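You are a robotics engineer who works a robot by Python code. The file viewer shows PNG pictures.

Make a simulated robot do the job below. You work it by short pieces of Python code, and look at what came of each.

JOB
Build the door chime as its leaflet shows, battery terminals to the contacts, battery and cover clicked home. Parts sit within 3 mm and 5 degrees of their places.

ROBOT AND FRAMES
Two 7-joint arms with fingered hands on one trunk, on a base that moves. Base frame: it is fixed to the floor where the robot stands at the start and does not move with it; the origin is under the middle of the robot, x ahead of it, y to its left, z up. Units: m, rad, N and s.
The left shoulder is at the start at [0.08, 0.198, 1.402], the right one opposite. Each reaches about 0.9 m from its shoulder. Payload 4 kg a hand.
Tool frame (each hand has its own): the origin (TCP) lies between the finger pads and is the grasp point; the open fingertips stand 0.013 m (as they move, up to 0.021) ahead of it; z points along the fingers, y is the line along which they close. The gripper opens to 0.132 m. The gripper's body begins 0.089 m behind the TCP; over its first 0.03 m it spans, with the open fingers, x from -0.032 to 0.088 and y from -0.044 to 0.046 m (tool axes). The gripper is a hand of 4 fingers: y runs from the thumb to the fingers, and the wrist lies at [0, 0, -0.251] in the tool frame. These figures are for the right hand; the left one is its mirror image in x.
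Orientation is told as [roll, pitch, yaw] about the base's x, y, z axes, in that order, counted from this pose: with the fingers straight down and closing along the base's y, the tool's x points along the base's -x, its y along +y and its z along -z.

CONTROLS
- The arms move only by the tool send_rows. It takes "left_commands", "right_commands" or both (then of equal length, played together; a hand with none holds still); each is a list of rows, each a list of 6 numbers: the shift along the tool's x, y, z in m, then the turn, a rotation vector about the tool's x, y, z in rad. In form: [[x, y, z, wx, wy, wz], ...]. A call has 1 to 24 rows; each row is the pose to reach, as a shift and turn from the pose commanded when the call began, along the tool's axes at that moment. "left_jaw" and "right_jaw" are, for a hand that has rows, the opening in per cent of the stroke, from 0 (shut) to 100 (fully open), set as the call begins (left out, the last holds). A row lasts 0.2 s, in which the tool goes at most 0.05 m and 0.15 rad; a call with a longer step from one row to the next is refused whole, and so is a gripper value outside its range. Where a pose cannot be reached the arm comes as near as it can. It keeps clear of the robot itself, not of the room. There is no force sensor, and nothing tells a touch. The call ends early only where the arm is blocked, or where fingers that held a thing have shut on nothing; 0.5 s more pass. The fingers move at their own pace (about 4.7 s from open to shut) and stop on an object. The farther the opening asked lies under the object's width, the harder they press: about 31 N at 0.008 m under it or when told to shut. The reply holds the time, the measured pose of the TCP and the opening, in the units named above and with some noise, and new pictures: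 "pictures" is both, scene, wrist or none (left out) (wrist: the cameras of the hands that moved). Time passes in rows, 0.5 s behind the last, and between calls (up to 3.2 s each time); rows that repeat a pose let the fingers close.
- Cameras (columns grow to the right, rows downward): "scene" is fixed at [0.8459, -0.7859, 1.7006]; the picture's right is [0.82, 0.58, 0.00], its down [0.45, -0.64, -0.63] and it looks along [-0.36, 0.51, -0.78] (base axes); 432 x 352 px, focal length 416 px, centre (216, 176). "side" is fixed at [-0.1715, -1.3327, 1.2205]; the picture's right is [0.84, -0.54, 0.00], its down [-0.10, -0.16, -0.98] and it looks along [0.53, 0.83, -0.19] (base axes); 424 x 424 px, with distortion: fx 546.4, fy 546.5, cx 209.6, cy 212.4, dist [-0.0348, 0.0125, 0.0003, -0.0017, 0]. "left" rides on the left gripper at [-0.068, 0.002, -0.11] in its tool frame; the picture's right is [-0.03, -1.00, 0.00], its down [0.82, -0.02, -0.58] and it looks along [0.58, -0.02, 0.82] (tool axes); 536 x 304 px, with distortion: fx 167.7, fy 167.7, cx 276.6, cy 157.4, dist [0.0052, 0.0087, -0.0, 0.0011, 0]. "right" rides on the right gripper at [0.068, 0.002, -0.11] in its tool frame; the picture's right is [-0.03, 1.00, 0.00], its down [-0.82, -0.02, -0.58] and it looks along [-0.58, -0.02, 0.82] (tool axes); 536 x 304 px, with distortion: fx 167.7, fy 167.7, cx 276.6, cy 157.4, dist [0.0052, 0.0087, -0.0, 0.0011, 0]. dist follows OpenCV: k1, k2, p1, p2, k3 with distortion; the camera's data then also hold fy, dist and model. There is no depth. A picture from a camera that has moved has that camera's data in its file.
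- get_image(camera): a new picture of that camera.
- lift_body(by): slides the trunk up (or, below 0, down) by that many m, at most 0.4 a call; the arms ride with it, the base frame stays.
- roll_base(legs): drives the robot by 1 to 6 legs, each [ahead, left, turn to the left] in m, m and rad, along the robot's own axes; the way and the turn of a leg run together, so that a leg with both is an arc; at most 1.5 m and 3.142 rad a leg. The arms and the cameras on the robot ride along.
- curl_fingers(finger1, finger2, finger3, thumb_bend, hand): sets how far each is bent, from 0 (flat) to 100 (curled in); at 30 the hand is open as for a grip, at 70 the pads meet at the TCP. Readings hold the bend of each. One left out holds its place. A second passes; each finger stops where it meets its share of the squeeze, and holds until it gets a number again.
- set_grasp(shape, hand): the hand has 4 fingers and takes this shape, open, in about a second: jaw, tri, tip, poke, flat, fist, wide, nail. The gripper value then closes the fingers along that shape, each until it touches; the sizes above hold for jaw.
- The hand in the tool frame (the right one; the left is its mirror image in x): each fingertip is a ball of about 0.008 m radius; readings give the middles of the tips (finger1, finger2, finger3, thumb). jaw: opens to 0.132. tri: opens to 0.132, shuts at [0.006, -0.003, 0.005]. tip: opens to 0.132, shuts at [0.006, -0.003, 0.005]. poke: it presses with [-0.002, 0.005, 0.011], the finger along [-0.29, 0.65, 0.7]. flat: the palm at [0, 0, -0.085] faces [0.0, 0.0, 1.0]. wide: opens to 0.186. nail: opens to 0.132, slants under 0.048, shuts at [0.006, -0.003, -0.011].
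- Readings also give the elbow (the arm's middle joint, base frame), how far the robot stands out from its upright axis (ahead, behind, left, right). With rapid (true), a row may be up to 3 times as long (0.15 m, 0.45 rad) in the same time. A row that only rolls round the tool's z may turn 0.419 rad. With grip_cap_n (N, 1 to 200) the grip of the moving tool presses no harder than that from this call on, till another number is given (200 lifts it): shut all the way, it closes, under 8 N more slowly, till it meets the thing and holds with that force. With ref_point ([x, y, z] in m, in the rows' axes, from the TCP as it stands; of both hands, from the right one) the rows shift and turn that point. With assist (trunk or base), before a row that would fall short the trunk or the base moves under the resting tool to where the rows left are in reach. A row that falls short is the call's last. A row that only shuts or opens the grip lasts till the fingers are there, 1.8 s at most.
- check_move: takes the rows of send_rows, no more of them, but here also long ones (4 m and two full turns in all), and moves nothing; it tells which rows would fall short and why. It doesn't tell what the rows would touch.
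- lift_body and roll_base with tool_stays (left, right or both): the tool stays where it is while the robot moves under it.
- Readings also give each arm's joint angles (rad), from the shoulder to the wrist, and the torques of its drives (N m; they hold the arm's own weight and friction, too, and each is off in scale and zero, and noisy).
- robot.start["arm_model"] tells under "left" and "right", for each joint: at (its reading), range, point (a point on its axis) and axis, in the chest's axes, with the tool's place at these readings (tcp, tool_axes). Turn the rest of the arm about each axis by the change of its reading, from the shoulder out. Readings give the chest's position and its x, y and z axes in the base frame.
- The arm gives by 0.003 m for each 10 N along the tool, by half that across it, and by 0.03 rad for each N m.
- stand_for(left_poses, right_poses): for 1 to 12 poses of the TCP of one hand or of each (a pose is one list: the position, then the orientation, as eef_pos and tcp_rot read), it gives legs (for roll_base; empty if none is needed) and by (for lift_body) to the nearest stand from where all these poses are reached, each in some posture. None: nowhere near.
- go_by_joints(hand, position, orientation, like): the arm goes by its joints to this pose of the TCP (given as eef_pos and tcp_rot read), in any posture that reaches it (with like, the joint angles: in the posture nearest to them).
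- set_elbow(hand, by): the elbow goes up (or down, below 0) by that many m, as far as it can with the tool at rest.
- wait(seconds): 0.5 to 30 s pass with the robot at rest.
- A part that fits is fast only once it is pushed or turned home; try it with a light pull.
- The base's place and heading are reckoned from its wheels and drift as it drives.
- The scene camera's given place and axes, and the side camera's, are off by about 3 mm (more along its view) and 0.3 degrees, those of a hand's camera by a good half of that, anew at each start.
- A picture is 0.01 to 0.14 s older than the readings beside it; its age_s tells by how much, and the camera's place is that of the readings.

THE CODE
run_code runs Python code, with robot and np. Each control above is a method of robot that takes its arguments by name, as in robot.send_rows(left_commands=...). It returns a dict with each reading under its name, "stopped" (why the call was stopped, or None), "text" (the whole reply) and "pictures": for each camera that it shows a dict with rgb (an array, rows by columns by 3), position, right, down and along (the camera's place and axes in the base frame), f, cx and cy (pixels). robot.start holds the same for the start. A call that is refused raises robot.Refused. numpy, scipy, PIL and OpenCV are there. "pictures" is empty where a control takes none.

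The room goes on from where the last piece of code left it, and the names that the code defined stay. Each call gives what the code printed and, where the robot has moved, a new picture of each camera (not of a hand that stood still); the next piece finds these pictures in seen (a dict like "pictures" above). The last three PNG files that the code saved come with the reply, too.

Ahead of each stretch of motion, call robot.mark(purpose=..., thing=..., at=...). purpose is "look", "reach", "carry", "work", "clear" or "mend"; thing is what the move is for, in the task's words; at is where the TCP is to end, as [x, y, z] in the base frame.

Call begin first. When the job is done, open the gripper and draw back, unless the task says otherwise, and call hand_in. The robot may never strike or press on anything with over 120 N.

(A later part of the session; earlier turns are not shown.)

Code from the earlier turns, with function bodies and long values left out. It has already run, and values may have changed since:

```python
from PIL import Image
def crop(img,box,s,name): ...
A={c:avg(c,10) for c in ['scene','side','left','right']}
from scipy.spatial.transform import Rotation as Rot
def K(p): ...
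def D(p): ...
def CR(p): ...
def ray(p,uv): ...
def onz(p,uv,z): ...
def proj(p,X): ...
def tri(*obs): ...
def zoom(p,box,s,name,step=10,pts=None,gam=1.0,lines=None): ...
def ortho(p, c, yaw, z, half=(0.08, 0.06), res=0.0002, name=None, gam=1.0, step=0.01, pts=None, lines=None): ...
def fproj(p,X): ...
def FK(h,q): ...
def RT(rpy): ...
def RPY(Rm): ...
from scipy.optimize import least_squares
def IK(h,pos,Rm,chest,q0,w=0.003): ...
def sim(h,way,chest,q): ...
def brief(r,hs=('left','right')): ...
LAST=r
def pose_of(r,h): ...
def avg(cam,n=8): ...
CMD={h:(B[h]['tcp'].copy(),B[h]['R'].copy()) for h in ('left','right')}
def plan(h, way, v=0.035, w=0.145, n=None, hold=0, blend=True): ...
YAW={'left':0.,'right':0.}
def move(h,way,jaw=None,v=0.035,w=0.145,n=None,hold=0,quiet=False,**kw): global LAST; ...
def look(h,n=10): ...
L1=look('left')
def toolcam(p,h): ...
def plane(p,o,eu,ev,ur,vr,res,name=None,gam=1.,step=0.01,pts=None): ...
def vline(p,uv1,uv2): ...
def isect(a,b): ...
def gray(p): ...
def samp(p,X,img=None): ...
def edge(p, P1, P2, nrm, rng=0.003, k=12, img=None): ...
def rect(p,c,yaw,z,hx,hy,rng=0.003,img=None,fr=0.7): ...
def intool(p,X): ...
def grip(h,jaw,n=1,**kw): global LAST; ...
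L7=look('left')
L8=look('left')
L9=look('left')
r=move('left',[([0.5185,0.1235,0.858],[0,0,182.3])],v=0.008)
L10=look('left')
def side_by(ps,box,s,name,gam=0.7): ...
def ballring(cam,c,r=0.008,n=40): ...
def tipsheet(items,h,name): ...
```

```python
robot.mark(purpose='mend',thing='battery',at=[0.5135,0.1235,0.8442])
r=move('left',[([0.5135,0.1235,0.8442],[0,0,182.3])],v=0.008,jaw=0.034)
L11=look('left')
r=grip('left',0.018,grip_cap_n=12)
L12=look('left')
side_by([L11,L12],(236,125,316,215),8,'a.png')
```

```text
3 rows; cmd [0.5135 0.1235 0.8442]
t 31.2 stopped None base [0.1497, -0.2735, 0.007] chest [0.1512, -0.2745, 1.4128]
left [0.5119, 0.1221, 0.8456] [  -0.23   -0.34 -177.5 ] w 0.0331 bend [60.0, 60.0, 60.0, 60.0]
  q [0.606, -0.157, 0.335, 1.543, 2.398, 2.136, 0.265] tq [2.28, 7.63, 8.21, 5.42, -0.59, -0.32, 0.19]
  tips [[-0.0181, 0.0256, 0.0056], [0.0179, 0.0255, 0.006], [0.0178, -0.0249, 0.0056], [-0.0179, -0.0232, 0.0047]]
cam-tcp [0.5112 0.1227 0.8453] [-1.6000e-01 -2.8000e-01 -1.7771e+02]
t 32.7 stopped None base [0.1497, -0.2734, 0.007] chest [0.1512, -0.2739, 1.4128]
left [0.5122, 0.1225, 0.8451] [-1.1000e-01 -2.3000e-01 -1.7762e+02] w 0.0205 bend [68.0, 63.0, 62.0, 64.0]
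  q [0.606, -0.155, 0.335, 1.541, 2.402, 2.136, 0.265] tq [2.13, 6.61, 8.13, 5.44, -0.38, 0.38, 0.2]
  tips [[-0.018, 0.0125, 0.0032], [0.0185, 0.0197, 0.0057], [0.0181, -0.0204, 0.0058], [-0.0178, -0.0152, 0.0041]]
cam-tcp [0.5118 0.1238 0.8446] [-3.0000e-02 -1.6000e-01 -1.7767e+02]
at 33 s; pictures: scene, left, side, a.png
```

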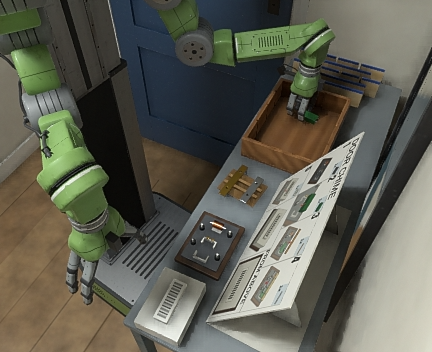

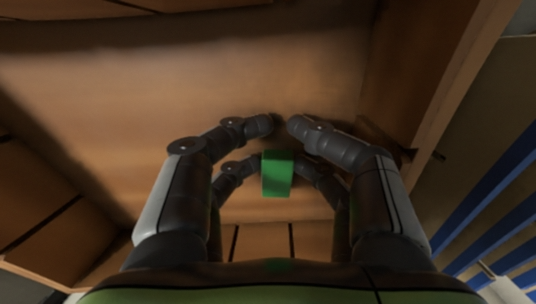

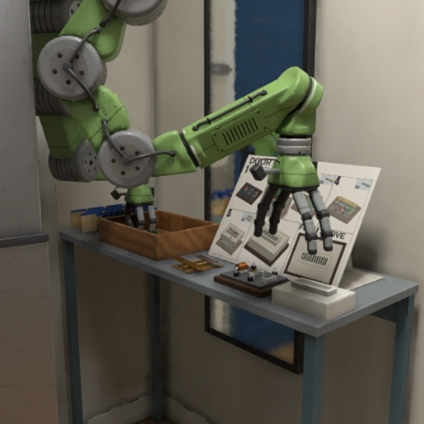

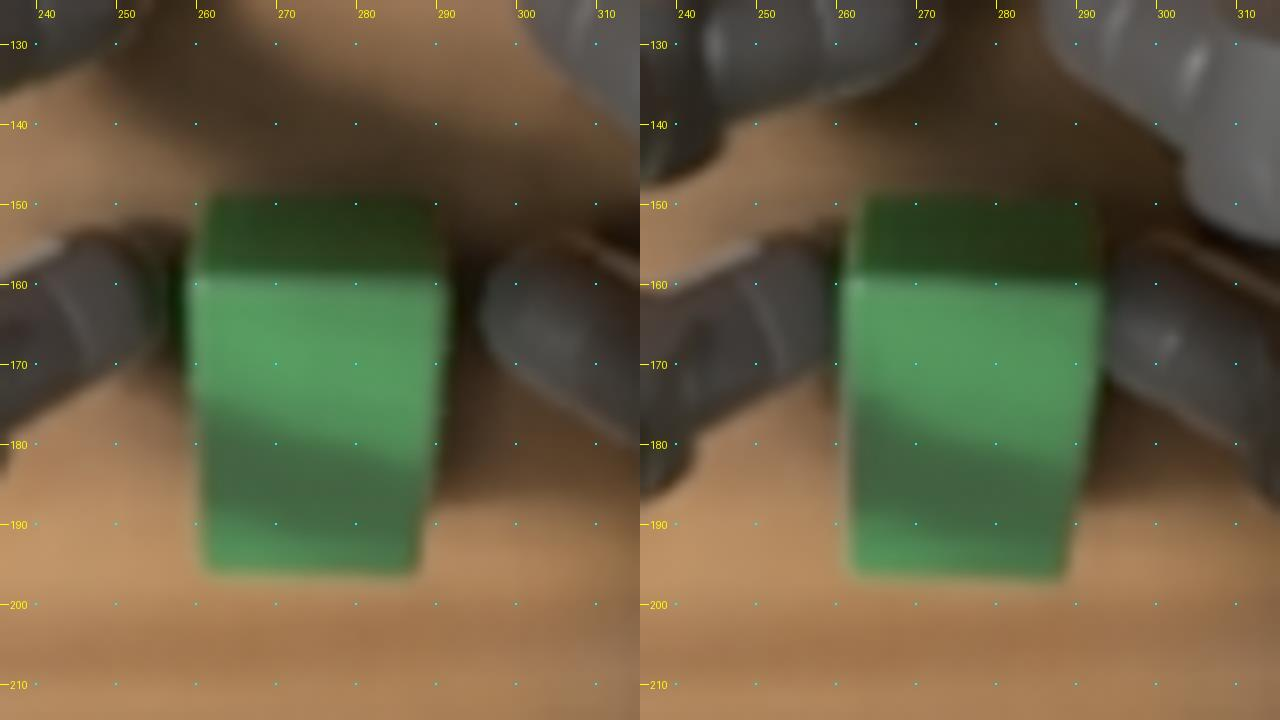

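```python
robot.mark(purpose='mend',thing='battery',at=[0.5165,0.1235,0.860])
r=move('left',[([0.5165,0.1235,0.860],[0,0,182.3])],v=0.008)
L13=look('left')
side_by([L12,L13],(236,125,316,215),8,'a.png')
zoom(avg('side',4),(125,205,175,245),20,'b.png',gam=0.6)
```

```text
4 rows; cmd [0.5165 0.1235 0.86  ]
t 34.0 stopped None base [0.1497, -0.2735, 0.007] chest [0.1512, -0.2739, 1.4128]
left [0.5169, 0.1231, 0.8623] [-1.1000e-01 -2.3000e-01 -1.7762e+02] w 0.0183 bend [65.0, 63.0, 63.0, 64.0]
  q [0.602, -0.162, 0.372, 1.557, 2.358, 2.206, 0.227] tq [2.22, 7.39, 8.5, 5.25, -0.32, 0.33, 0.23]
  tips [[-0.0178, 0.0165, 0.0043], [0.0183, 0.0197, 0.006], [0.0181, -0.0188, 0.0063], [-0.018, -0.0171, 0.0048]]
cam-tcp [0.5143 0.1238 0.8602] [-1.0000e-01 -2.5000e-01 -1.7769e+02]
at 34 s; pictures: scene, left, side, a.png, b.png
```

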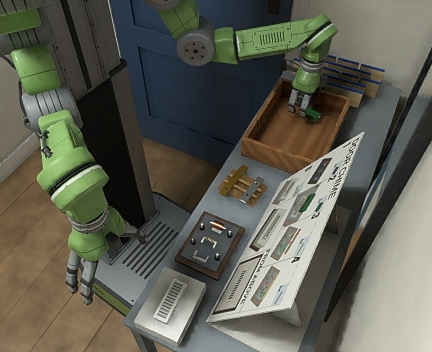

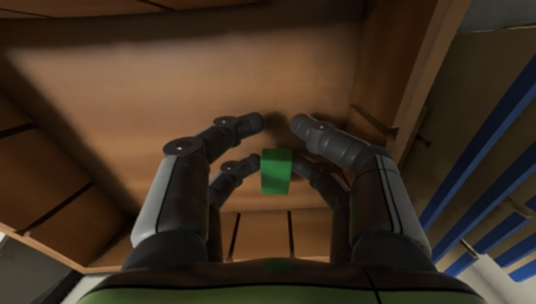

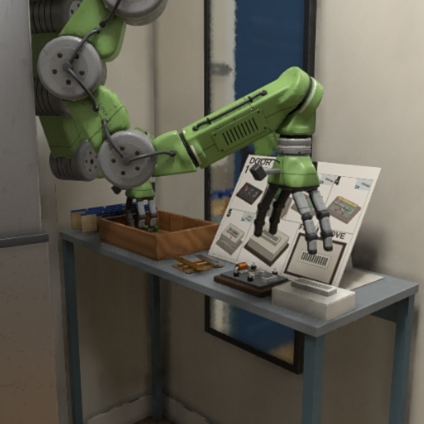

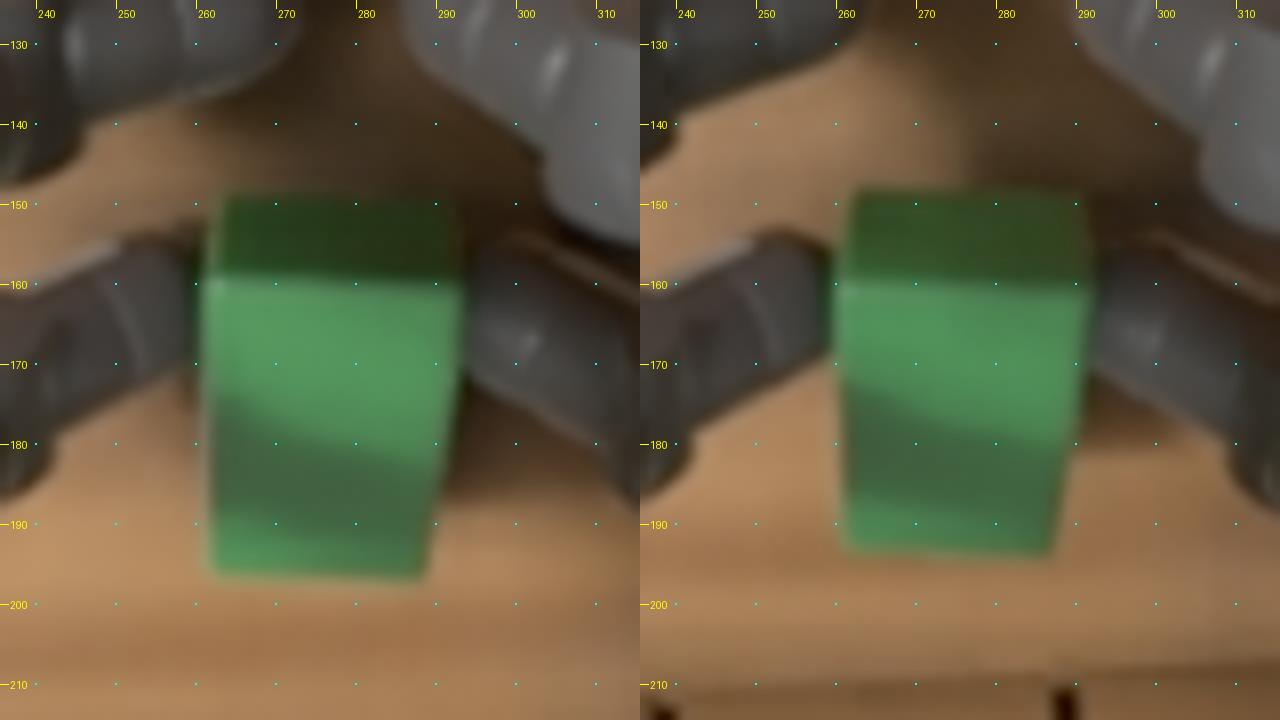

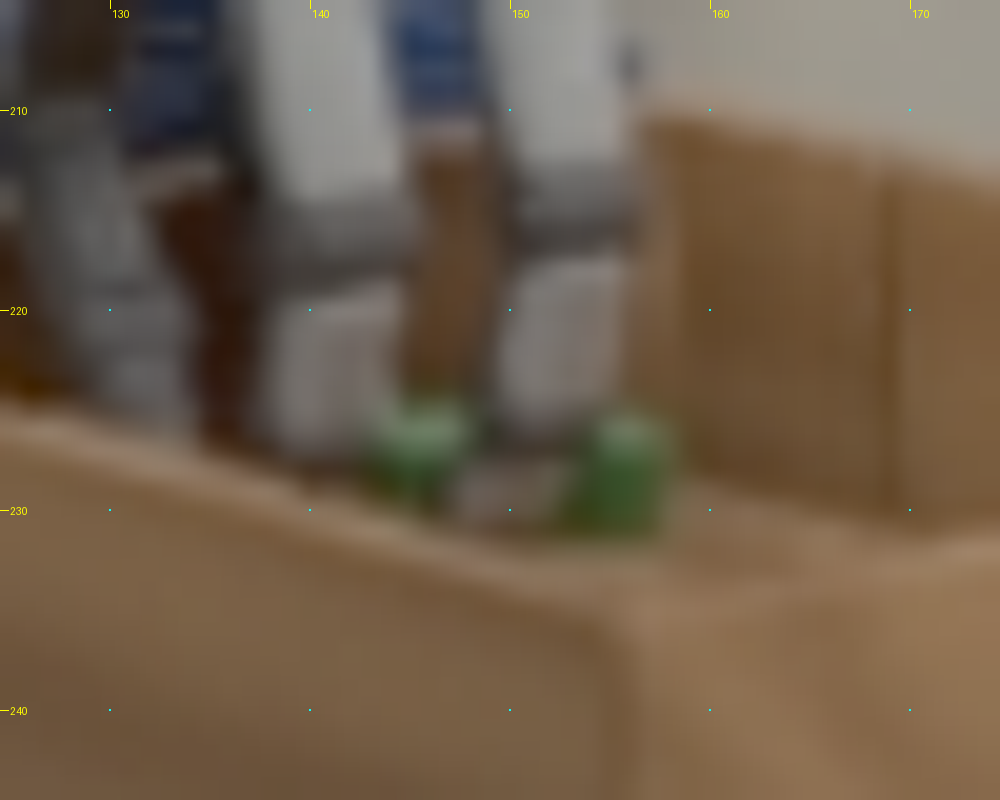

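```python
def plan(h,way,v=0.035,w=0.145,n=None,hold=0,blend=True,ref=(0,0,0)):
    from scipy.interpolate import PchipInterpolator
    ref=np.array(ref,float); p0,Rm=CMD[h]; e0=RPY(Rm)
    e0[2]+=2*np.pi*np.round((YAW[h]-e0[2])/(2*np.pi))
    X=np.array([np.r_[p0+Rm@ref,e0]]+[np.r_[p,np.radians(e)] for p,e in way])
    d=np.maximum(np.linalg.norm(np.diff(X[:,:3],axis=0),axis=1)/v,np.linalg.norm(np.diff(X[:,3:],axis=0),axis=1)/w)+1e-6
    s=np.r_[0,np.cumsum(d)]
    F=PchipInterpolator(s,X) if (blend and len(X)>2) else (lambda t:np.stack([np.interp(t,s,X[:,k]) for k in range(6)],-1))
    tt=np.linspace(0,s[-1],400); Y=F(tt)
    dd=np.maximum(np.linalg.norm(np.diff(Y[:,:3],axis=0),axis=1)/v,np.linalg.norm(np.diff(Y[:,3:],axis=0),axis=1)/w)+1e-9
    ss=np.r_[0,np.cumsum(dd)]
    if n is None: n=int(np.ceil(ss[-1]+1)) if ss[-1]>0.6 else 1
    st=np.ones(n)
    if n>2: st[0]=st[-1]=0.5
    Z=F(np.interp(np.cumsum(st)/st.sum()*ss[-1],ss,tt))
    for z in Z: z[:3]-=RT(z[3:])@ref
    rows=[np.r_[Rm.T@(z[:3]-p0),Rot.from_matrix(Rm.T@RT(z[3:])).as_rotvec()].tolist() for z in Z]
    return rows+[rows[-1]]*hold,Z
def move(h,way,jaw=None,v=0.035,w=0.145,n=None,hold=0,quiet=False,ref=(0,0,0),**kw):
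    global LAST
    rows,Z=plan(h,way,v,w,n,hold,ref=ref)
    a={h+'_commands':rows}
    if jaw is not None: a[h+'_jaw']=jaw/0.132*100
    r=robot.send_rows(**a,**kw); LAST=r
    if r['stopped']: CMD[h]=pose_of(r,h); print('STOPPED',r['stopped'])
    else: CMD[h]=(Z[-1][:3].copy(),RT(Z[-1][3:]))
    YAW[h]=Z[-1][5]
    if not quiet: print(len(rows),'rows; cmd',Z[-1][:3].round(4)); brief(r,(h,))
    return r
np.set_printoptions(suppress=True)
PB=(0.018,0,0.0055)
way=[([0.535,0.108,0.878],[0,-15,160]),([0.530,0.135,0.880],[0,-66,98.7])]
rows,Z=plan('left',way,w=0.13,ref=PB); ck=robot.check_move(left_commands=rows); print(ck['text'])
if ck['text'].startswith('every'):
    robot.mark(purpose='mend',thing='battery',at=Z[-1][:3].tolist())
    r=move('left',way,w=0.13,ref=PB)
    L14=look('left')
    side_by([L13,L14],(236,125,316,215),8,'a.png')
    zoom(avg('side',4),(120,170,240,260),9,'b.png',gam=0.6)
    zoom(avg('scene',4),(270,80,340,150),14,'c.png',gam=0.7)
```

```text
every row is in reach
left fingertips at the last pose, as now bent (base frame): [[0.511, 0.146, 0.914], [0.51, 0.132, 0.88], [0.549, 0.138, 0.88], [0.545, 0.151, 0.914]]
16 rows; cmd [0.5297 0.1373 0.8987]
t 37.7 stopped None base [0.1497, -0.2734, 0.007] chest [0.1512, -0.2743, 1.4128]
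left [0.5304, 0.1358, 0.8969] [ -0.23 -65.83  99.01] w 0.0183 bend [65.0, 64.0, 64.0, 64.0]
  q [-0.045, -0.222, 0.494, 1.101, 1.337, 2.047, -0.424] tq [1.9, 6.18, 8.5, 5.07, -1.42, -0.11, 0.3]
  tips [[-0.0178, 0.0165, 0.0043], [0.0184, 0.0188, 0.0064], [0.0176, -0.0182, 0.0061], [-0.018, -0.0171, 0.0048]]
cam-tcp [0.5297 0.1374 0.8988] [ -0.27 -65.79  99.04]
at 38 s; pictures: scene, left, side, a.png, b.png, c.png
```

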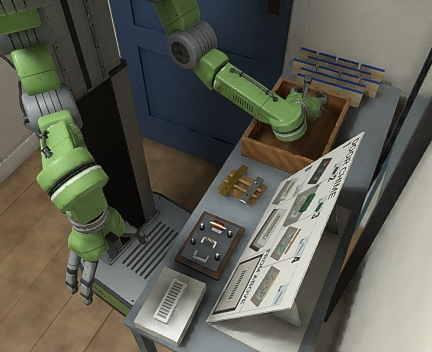

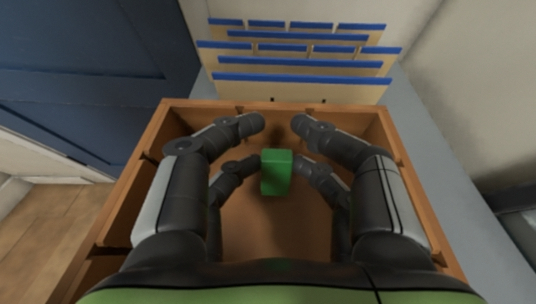

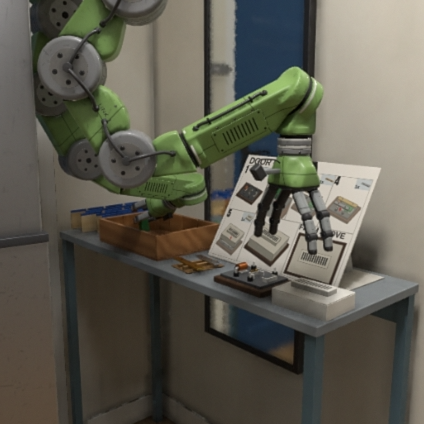

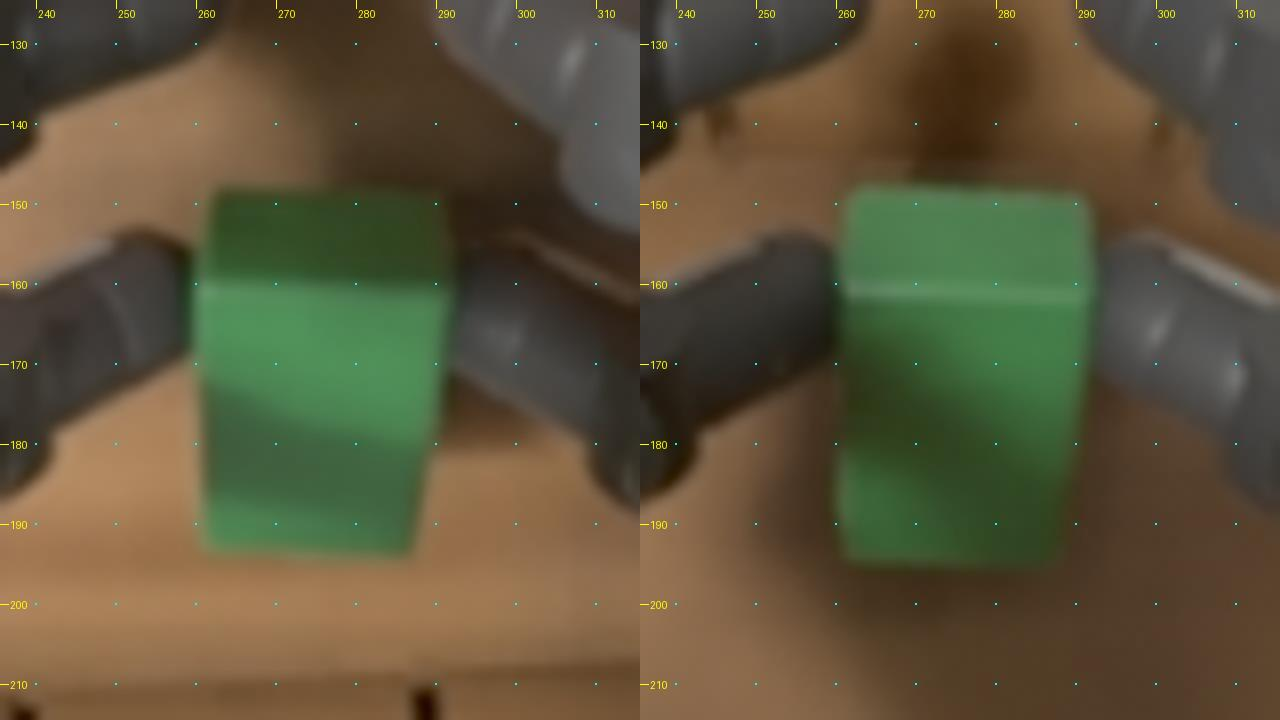

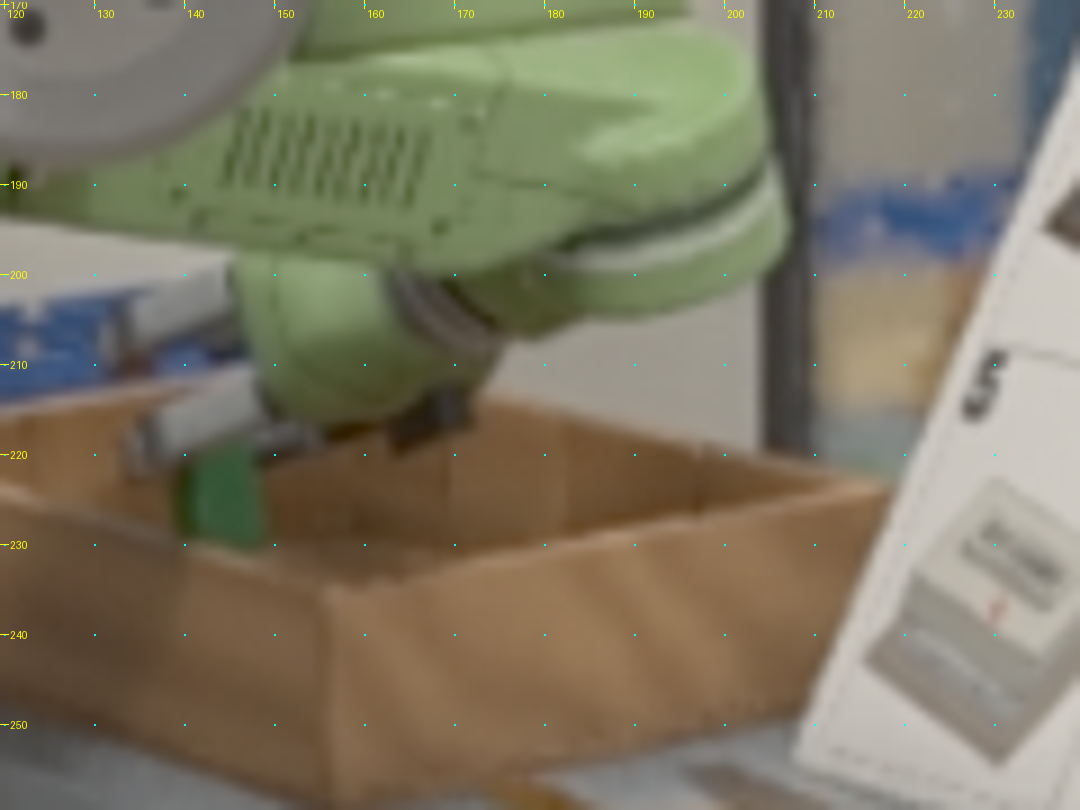

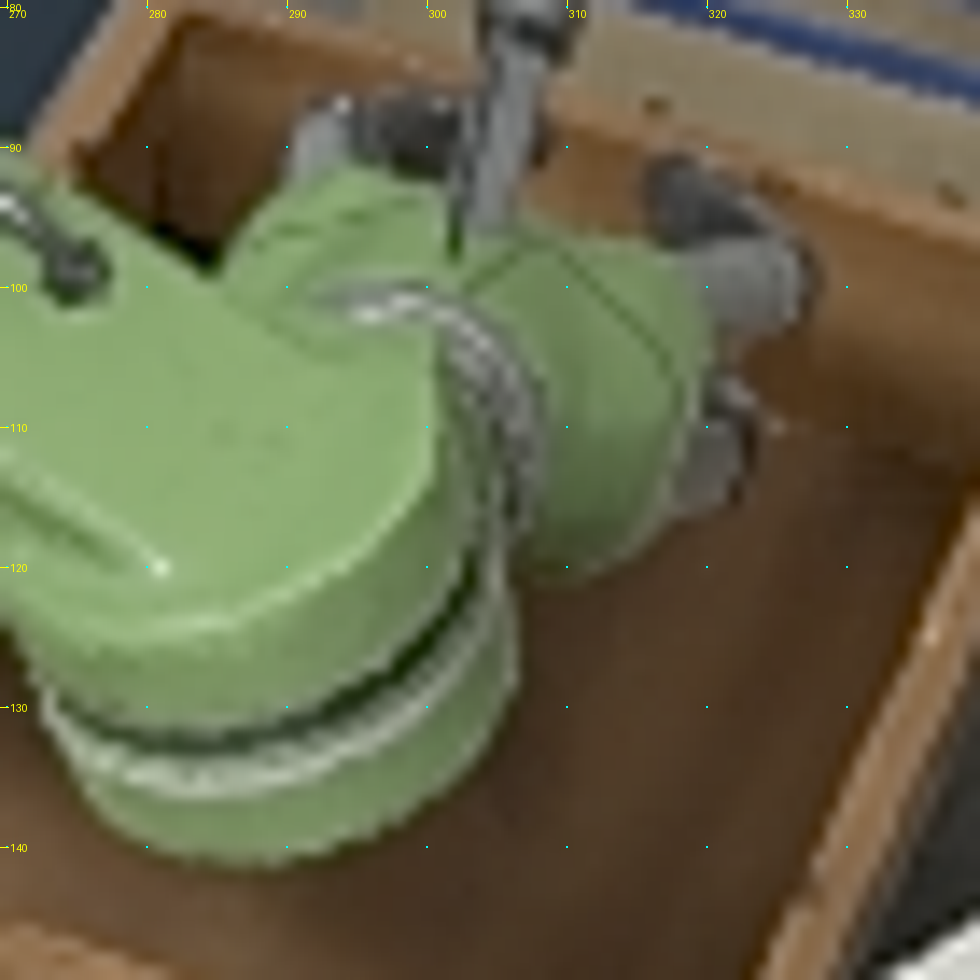

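```python
from scipy.ndimage import map_coordinates, spline_filter
def find_edges(p,segs,rng=1.5,k=8,inset=0.15):
    if 'spl' not in p: p['spl']=[spline_filter(np.asarray(p['rgb'],float)[...,c]) for c in range(3)]
    obs=[]; s=np.arange(-rng-1,rng+1.01,0.1)
    for j,(a,b) in enumerate(segs):
        t=np.linspace(inset,1-inset,k); uv=fproj(p,a+t[:,None]*(b-a)); d=uv[-1]-uv[0]; d/=np.linalg.norm(d); n=np.array([-d[1],d[0]])
        for ti,q in zip(t,uv):
            Q=q+s[:,None]*n; I=np.stack([map_coordinates(c,[Q[:,1],Q[:,0]],order=3,prefilter=False) for c in p['spl']],-1)
            g=np.linalg.norm(np.gradient(I,axis=0),axis=1); i=np.argmax(np.where(np.abs(s)<=rng,g,0)); lo=hi=i
            while lo>0 and g[lo-1]>0.7*g[i]: lo-=1
            while hi<len(s)-1 and g[hi+1]>0.7*g[i]: hi+=1
            w=g[lo:hi+1]-0.7*g[i]+1e-9; obs.append((j,ti,q+n*(w*s[lo:hi+1]).sum()/w.sum(),n))
    return obs
def fit_model(views,x0,prior=None,rngs=(2.5,1.5,1.0),k=8):
    # views: list of (picture, function x -> list of segments)
    x=np.array(x0,float); x0=x.copy()
    for rng in rngs:
        O=[find_edges(p,f(x),rng,k) for p,f in views]
        def res(x):
            out=[]
            for (p,f),obs in zip(views,O):
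                sg=f(x); X=np.array([sg[j][0]+t*(sg[j][1]-sg[j][0]) for j,t,_,_ in obs])
                out.append(((fproj(p,X)-np.array([o[2] for o in obs]))*np.array([o[3] for o in obs])).sum(1))
            if prior is not None: out.append((x-x0)/np.array(prior)*0.3)
            return np.concatenate(out)
        npr=0 if prior is None else len(x)
        def res2(x):
            e=res(x); m=len(e)-npr; e[:m]=np.sign(e[:m])*0.3*np.sqrt(np.log1p((e[:m]/0.3)**2)); return e
        s=least_squares(res2,x); x=s.x
    e=res(x); e=e[:len(e)-npr]
    return x,float(np.sqrt(np.median(e**2)))
def batsegs(x,end=-1):
    # x: centre (mm), rotvec (deg), L, W, T (mm); in the tool frame, z toward the battery's underside
    c=np.array(x[:3])/1000; Rm=Rot.from_rotvec(np.radians(x[3:6])).as_matrix(); hl,hw,ht=np.array(x[6:9])/2000
    V=lambda a,b,d:c+Rm@np.array([a*hl,b*hw,d*ht])
    return [(V(-1,-1,-1),V(-1,1,-1)),(V(1,-1,-1),V(1,1,-1)),(V(-1,1,-1),V(1,1,-1)),(V(-1,-1,-1),V(1,-1,-1)),(V(-1,-1,1),V(-1,1,1))]
for nm,p,x0,pr in [('L8',L8,[30,0,6,0,0,0,43,26,16],[9,9,9,.1,.1,5,3,.001,3]),('L11',L11,[32,0,7,0,0,0,43,26,16],[9,9,9,.1,.1,5,3,.001,3]),('L10',L10,[27,0,20,0,0,0,43,26,16],[9,9,9,.1,.1,5,3,.001,3]),('L7',L7,[32,-2,57,0,0,5,43,26,16],[9,9,9,.1,.1,5,3,.001,3])]:
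    x,e=fit_model([(toolcam(p,'left'),batsegs)],x0,pr); print(nm,x.round(1),round(e,2),'top z',round(p['tcp'][2]*1000-x[2]+x[8]/2,1))
for nm,p,x0 in [('L13',L13,[32,0,9,0,-7,0]),('L14',L14,[32,0,10,0,-12,0])]:
    xx,e=fit_model([(toolcam(p,'left'),batsegs)],x0+[42.5,26,15.5],[9,9,9,3,20,5,.001,.001,.001]); print(nm,xx.round(1),round(e,2))
```

```text
L8 [31.4 -0.1  6.6 -0.  -0.   0.4 43.6 26.  16.6] 0.13 top z 845.3
L11 [31.7  0.9  5.7  0.  -0.  -0.7 43.3 26.  15.5] 0.08 top z 847.3
L10 [26.3  1.2 18.3  0.  -0.  -0.3 42.6 26.  16.2] 0.07 top z 848.4
L7 [32.1 -2.2 56.3 -0.  -0.   4.5 43.1 26.  16. ] 0.14 top z 845.8
L13 [31.6  0.6  7.5  1.5 -4.4 -0.  42.5 26.  15.5] 0.14
L14 [ 29.9   0.7   7.1   0.9 -12.5   0.5  42.5  26.   15.5] 0.11
at 38 s; pictures: none, as the robot has not moved
```

```python
ey_=np.array([-np.sin(np.radians(8.7)),np.cos(np.radians(8.7)),0]); F0=np.array([0.530,0.135,0.8307])
def fp(u,h,t): return (F0-ey_*u/1000+[0,0,h/1000],[0,-t,98.7])
way=[fp(0,39,76),fp(2,35.5,76),fp(9,34,76),fp(16,32.5,76),fp(23,29.5,74)]
robot.mark(purpose='mend',thing='battery',at=plan('left',way,ref=PB)[1][-1][:3].tolist())
r=move('left',way,v=0.005,w=0.08,ref=PB)
L15=look('left')
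side_by([L14,L15],(236,125,316,215),8,'a.png',gam=0.6)
zoom(avg('side',4),(120,170,240,260),9,'b.png',gam=0.6)
```

```text
9 rows; cmd [0.5335 0.1119 0.879 ]
t 39.9 stopped None base [0.1497, -0.2735, 0.007] chest [0.1493, -0.2749, 1.4123]
left [0.5337, 0.1105, 0.8813] [ -0.8  -74.37  99.35] w 0.0185 bend [65.0, 64.0, 65.0, 64.0]
  q [-0.155, -0.065, 0.372, 0.883, 1.19, 2.161, -0.295] tq [1.89, 6.92, 6.71, 3.2, -0.21, -0.12, 0.33]
  tips [[-0.0178, 0.0165, 0.0043], [0.0178, 0.0175, 0.0051], [0.018, -0.0177, 0.0051], [-0.018, -0.0171, 0.0048]]
cam-tcp [0.5341 0.1115 0.8811] [ -0.47 -74.34  99.01]
at 42 s; pictures: scene, left, side, a.png, b.png
```

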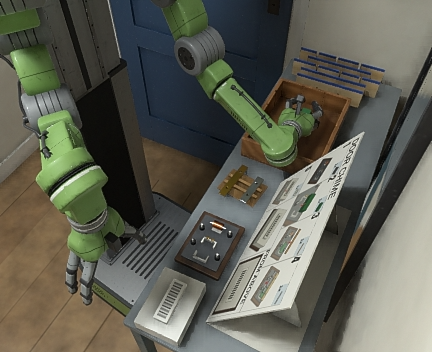

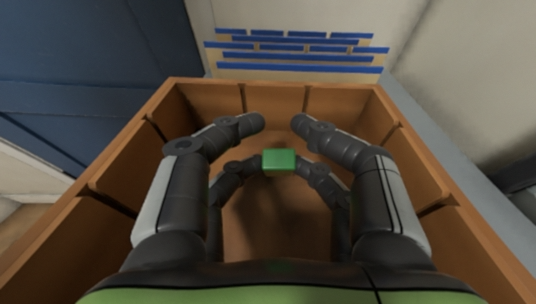

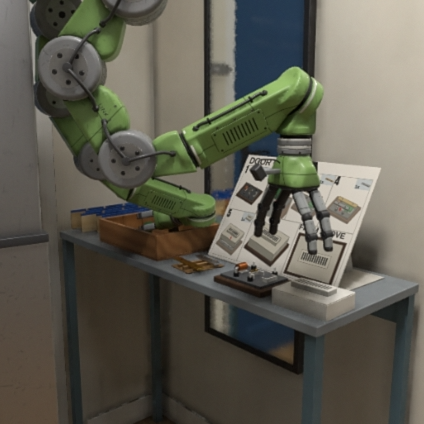

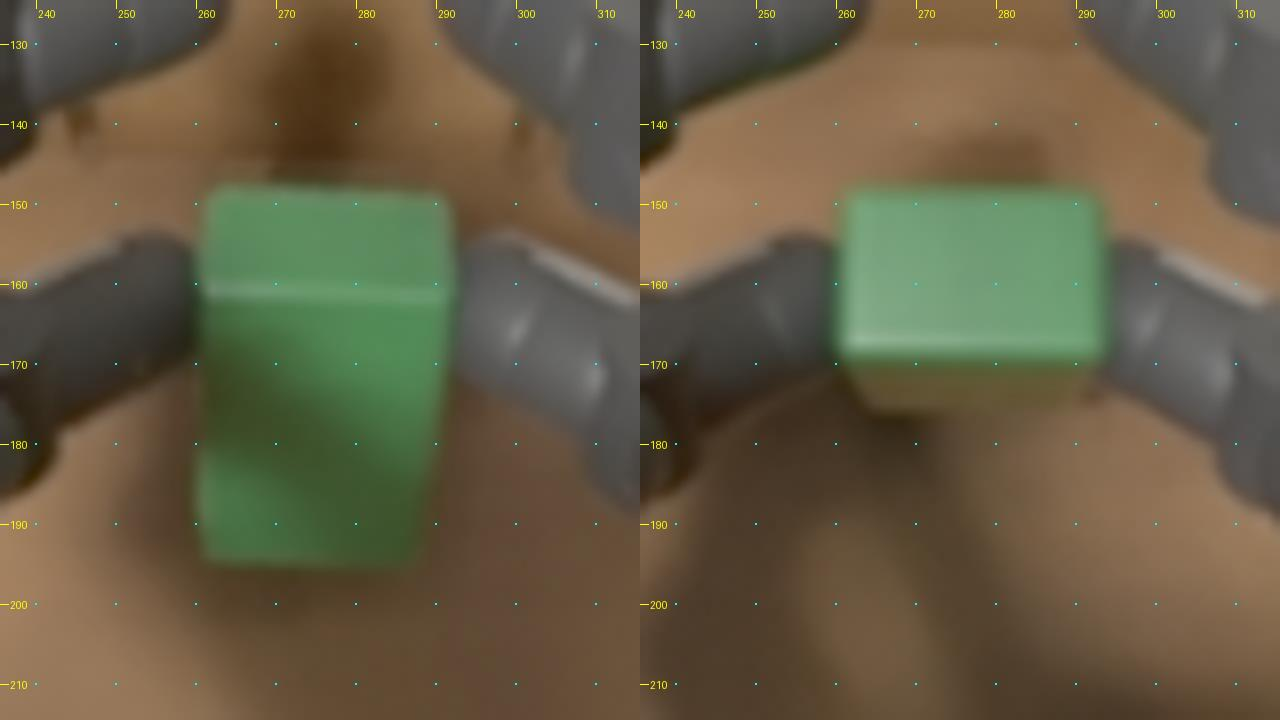

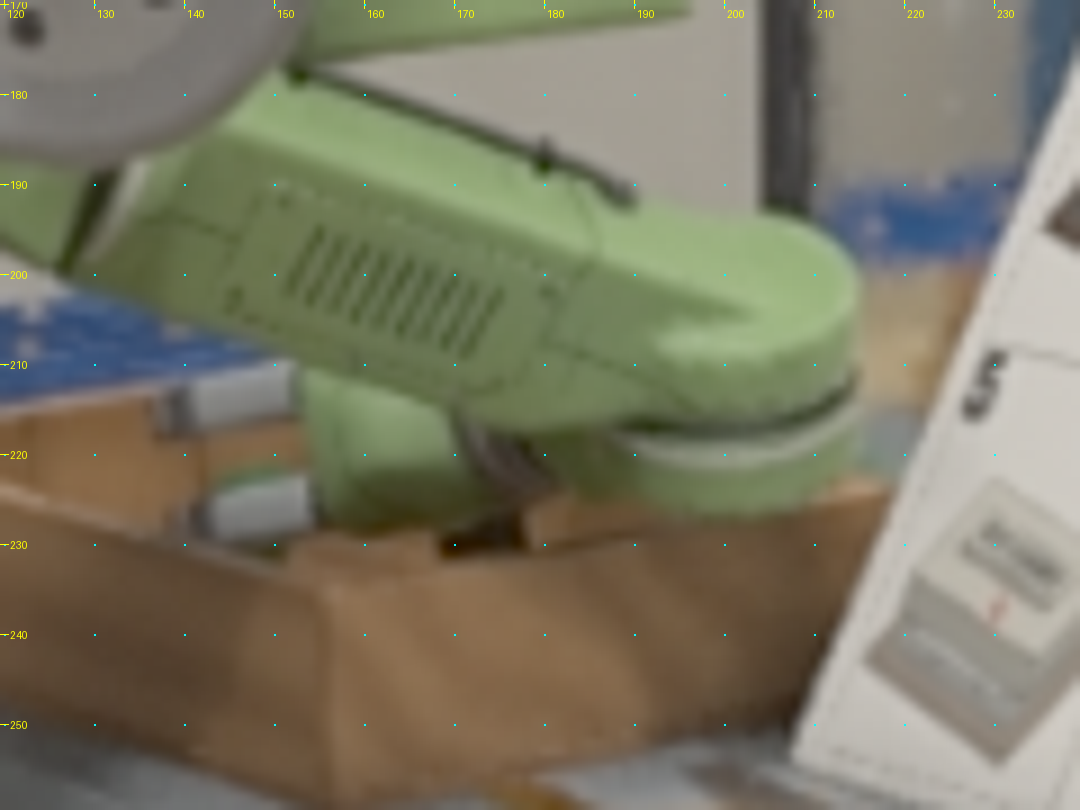

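```python
way=[fp(27,27.5,66),fp(33,22,58),fp(38,15,52),fp(40.5,9.7,48)]
robot.mark(purpose='mend',thing='battery',at=plan('left',way,ref=PB)[1][-1][:3].tolist())
r=move('left',way,v=0.006,w=0.1,ref=PB)
L16=look('left')
side_by([L15,L16],(236,110,316,200),8,'a.png',gam=0.6)
```

```text
7 rows; cmd [0.5349 0.1028 0.8575]
t 44.0 stopped None base [0.1497, -0.2735, 0.007] chest [0.1504, -0.2752, 1.4118]
left [0.5363, 0.1013, 0.8576] [  0.   -48.07  98.49] w 0.0182 bend [65.0, 65.0, 65.0, 64.0]
  q [-0.024, -0.257, 0.515, 1.203, 1.663, 1.986, -0.457] tq [2.01, 5.6, 7.59, 4.44, -0.85, 0.05, 0.33]
  tips [[-0.0178, 0.0165, 0.0043], [0.0179, 0.0163, 0.0047], [0.018, -0.0177, 0.0051], [-0.018, -0.0171, 0.0048]]
cam-tcp [0.5365 0.1033 0.8594] [  0.02 -48.19  98.55]
at 44 s; pictures: scene, left, side, a.png
```

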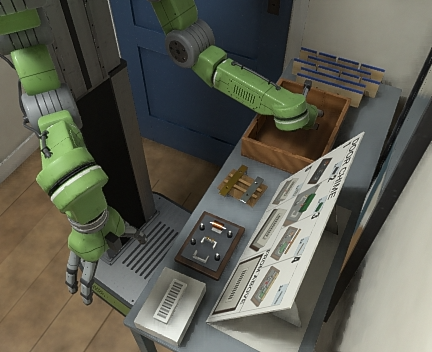

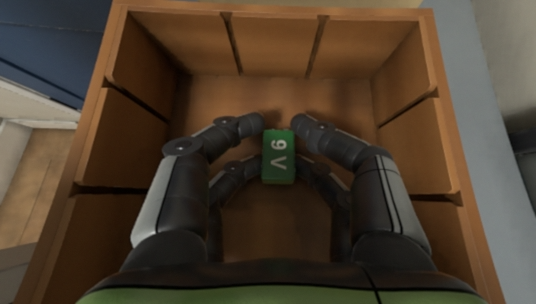

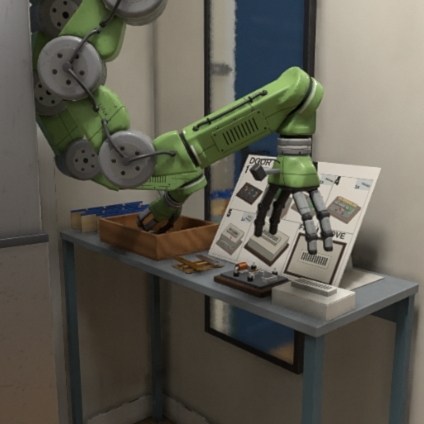

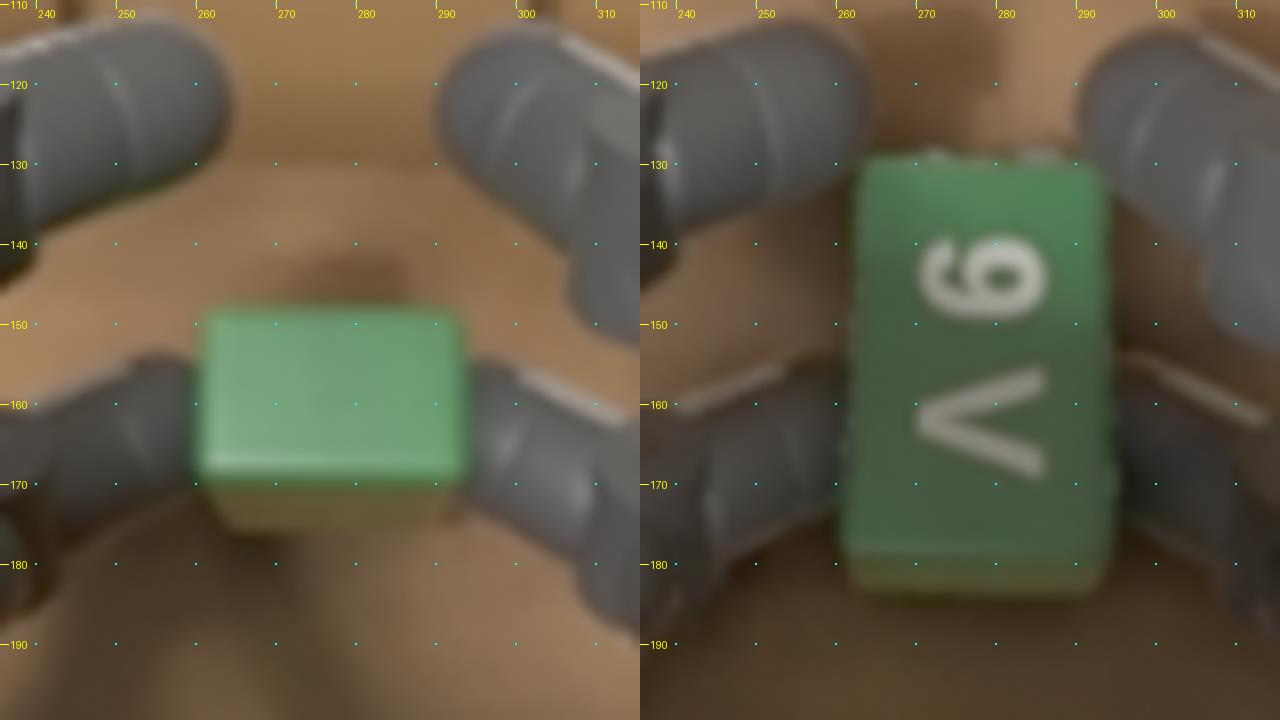

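```python
c16=onz(L16,(277.7,154),0.8467); c16,y16=rect(L16,c16,np.radians(8.7),0.8467,0.013,0.0215,0.0025)
PF=(-0.018,0,0.005)
robot.mark(purpose='mend',thing='battery',at=[c16[0]+0.003,c16[1]-0.018,0.846])
r=grip('left',0.038)
way=[fp(41,16,38),(c16*[1,1,0]-0.036*ey_+[0,0,0.8307+0.016],[0,-10,98.7]),(c16*[1,1,0]-0.036*ey_+[0,0,0.8307+0.0095],[0,0,98.7])]
r=move('left',way,v=0.008,w=0.12,ref=PB)
L17=look('left')
x,e=fit_model([(toolcam(L17,'left'),lambda x:batsegs(x)[:4])],[-18,0,7,0,0,0,43,26,16],[9,9,9,.1,.1,5,3,.001,.001],rngs=(4,2.5,1.5,1)); print(x.round(1),e)
T=toolcam(L17,'left'); zoom(T,(206,70,346,190),8,'a.png',gam=0.7,lines=[np.array(s) for s in batsegs(x)])
```

```text
centre [0.538  0.1013 0.8467] yaw [10.35  8.44] size 0.0271 0.0443 rms [np.float64(0.3), np.float64(0.3), np.float64(0.3), np.float64(0.82)]
t 45.1 stopped None base [0.1497, -0.2734, 0.007] chest [0.1507, -0.2749, 1.4118]
left [0.5354, 0.1029, 0.8589] [  0.   -48.07  98.49] w 0.0374 bend [58.0, 63.0, 64.0, 58.0]
  q [-0.024, -0.257, 0.513, 1.203, 1.663, 1.984, -0.456] tq [2.06, 6.1, 8.51, 5.18, -1.18, -0.09, 0.26]
  tips [[-0.0183, 0.0273, 0.005], [0.0181, 0.0207, 0.0031], [0.0179, -0.0192, 0.0027], [-0.018, -0.0272, 0.0053]]
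9 rows; cmd [0.5407 0.0835 0.8457]
t 47.4 stopped None base [0.1497, -0.2734, 0.007] chest [0.1518, -0.2739, 1.4121]
left [0.5414, 0.0838, 0.8462] [ 0.06 -0.17 98.72] w 0.0386 bend [58.0, 59.0, 59.0, 58.0]
  q [0.469, -0.286, 0.628, 1.323, 2.452, 2.049, -1.009] tq [1.69, 6.61, 9.07, 5.16, -0.31, 0.31, 0.23]
  tips [[-0.0183, 0.0273, 0.005], [0.0179, 0.0265, 0.0053], [0.0177, -0.0269, 0.0048], [-0.018, -0.0272, 0.0053]]
cam-tcp [0.5414 0.0843 0.8461] [ 0.08 -0.12 98.61]
[-20.5   2.7   7.1  -0.   -0.    1.1  38.3  26.   16. ] 0.2841320707796647
at 47 s; pictures: scene, left, side, a.png
```

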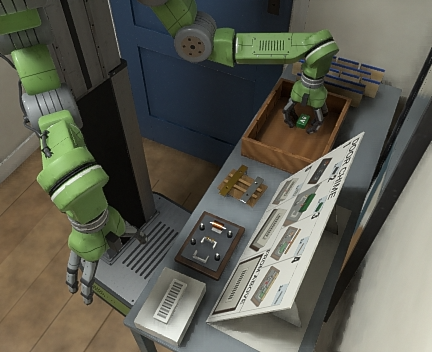

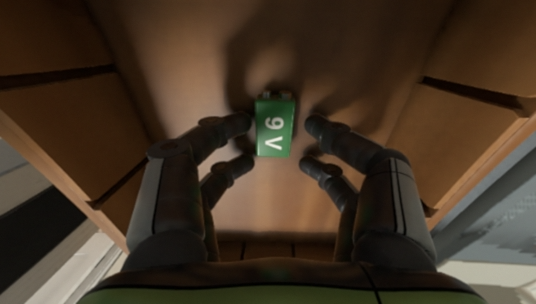

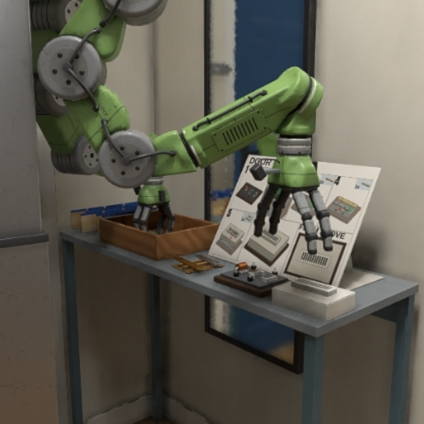

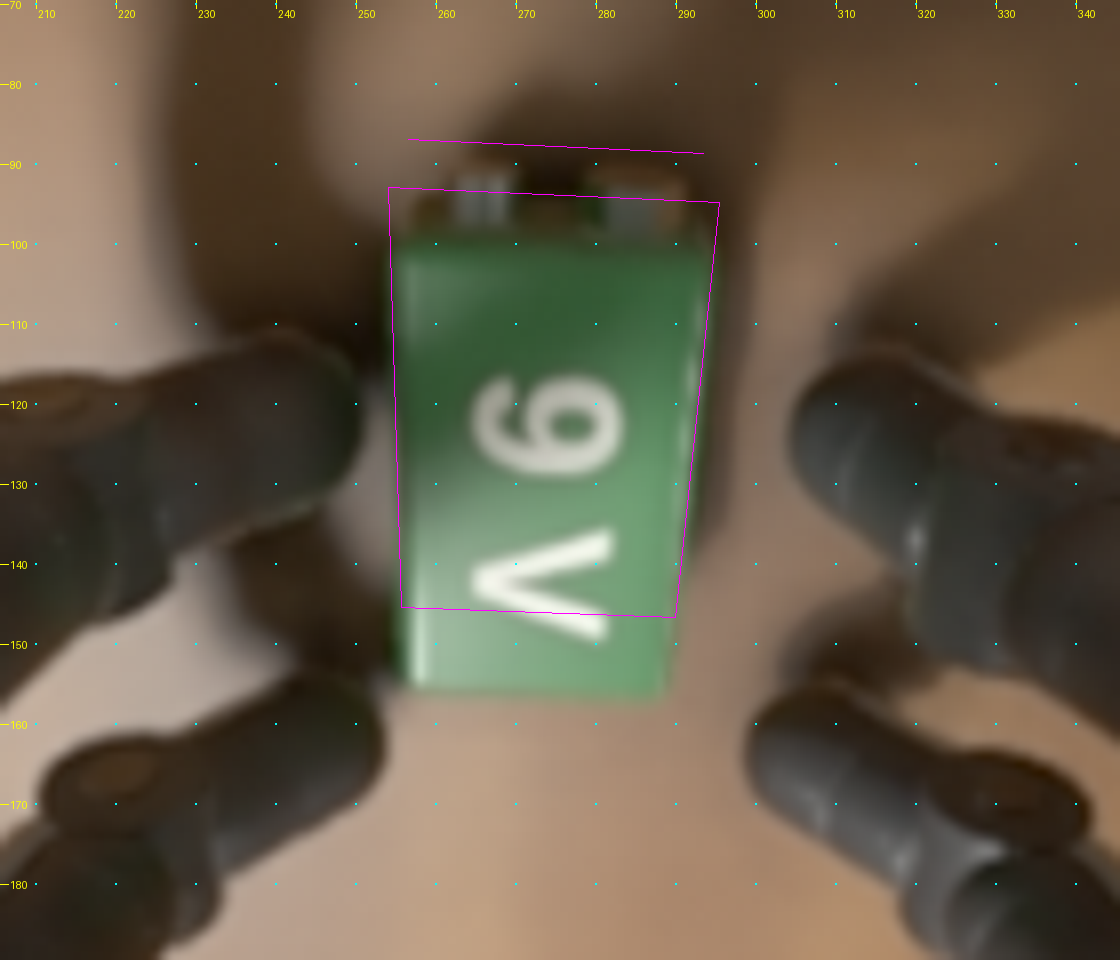

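```python
x17,e=fit_model([(toolcam(L17,'left'),lambda x:batsegs(x)[:4])],[-13.5,2.7,7,0,0,1,43,26,16],[9,9,9,.1,.1,5,3,.001,.001]); print(x17.round(1),e)
d=CMD['left'][1]@np.array([x17[0]+18.3,x17[1],0])/1000
tgt=CMD['left'][0]+d; print(tgt)
robot.mark(purpose='mend',thing='battery',at=tgt.tolist())
r=move('left',[(tgt,[0,0,98.7-0.7*x17[5]])],jaw=0.033,n=2)
r=grip('left',0.0215,n=4,grip_cap_n=12)
L18=look('left')
robot.mark(purpose='carry',thing='battery',at=[0.556,-0.436,0.855])
r=move('left',[(tgt+[0,0,0.03],[0,0,98.3])],v=0.012)
L19=look('left')
side_by([L18,L19],(236,80,316,170),8,'a.png',gam=0.6)
for p in (L18,L19):
    x,e=fit_model([(toolcam(p,'left'),lambda x:batsegs(x)[:4])],[-18,0,7,0,0,0,43,26,16],[9,9,9,3,5,5,.001,.001,.001]); print(x.round(1),e)
```

```text
[-13.5   2.9   6.7   0.   -0.    0.5  43.5  26.   16. ] 0.20354013093185067
[0.53862359 0.07824666 0.8457    ]
2 rows; cmd [0.5386 0.0782 0.8457]
t 48.3 stopped None base [0.1497, -0.2734, 0.007] chest [0.1517, -0.2742, 1.4121]
left [0.5382, 0.0775, 0.8473] [ 0.11 -0.06 98.15] w 0.03 bend [63.0, 63.0, 63.0, 60.0]
  q [0.459, -0.305, 0.634, 1.34, 2.447, 2.054, -1.009] tq [1.85, 6.9, 8.75, 5.23, -0.2, 0.16, 0.29]
  tips [[-0.018, 0.02, 0.0047], [0.0182, 0.0201, 0.0037], [0.0187, -0.0197, 0.0042], [-0.0181, -0.0217, 0.0049]]
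t 50.0 stopped None base [0.1497, -0.2735, 0.007] chest [0.1516, -0.2742, 1.4121]
left [0.5384, 0.0776, 0.847] [ 0.11 -0.06 98.15] w 0.0213 bend [64.0, 69.0, 69.0, 63.0]
  q [0.457, -0.304, 0.634, 1.339, 2.449, 2.053, -1.007] tq [1.92, 5.73, 8.91, 5.18, -0.34, 0.27, 0.3]
  tips [[-0.018, 0.0189, 0.005], [0.0186, 0.0115, 0.0026], [0.0182, -0.0112, 0.0039], [-0.018, -0.0195, 0.005]]
cam-tcp [0.538  0.0802 0.847 ] [ 0.22 -0.14 98.26]
4 rows; cmd [0.5386 0.0782 0.8757]
t 51.3 stopped None base [0.1497, -0.2735, 0.007] chest [0.1518, -0.274, 1.4121]
left [0.5394, 0.0772, 0.8775] [ 0.11 -0.06 98.15] w 0.0206 bend [63.0, 68.0, 69.0, 63.0]
  q [0.456, -0.34, 0.714, 1.372, 2.379, 2.173, -1.077] tq [2.49, 6.98, 9.67, 5.3, -0.42, 0.33, 0.22]
  tips [[-0.018, 0.0189, 0.005], [0.0186, 0.0115, 0.0026], [0.0175, -0.0122, 0.003], [-0.018, -0.0195, 0.005]]
cam-tcp [0.5391 0.0792 0.8758] [ 0.1  -0.07 98.19]
[-17.9  -0.5   8.7  -1.    2.9  -1.   43.   26.   16. ] 0.2353860352966847
[-18.4  -0.3   8.3  -0.7   6.    0.9  43.   26.   16. ] 0.1265541666898936
at 51 s; pictures: scene, left, side, a.png
```

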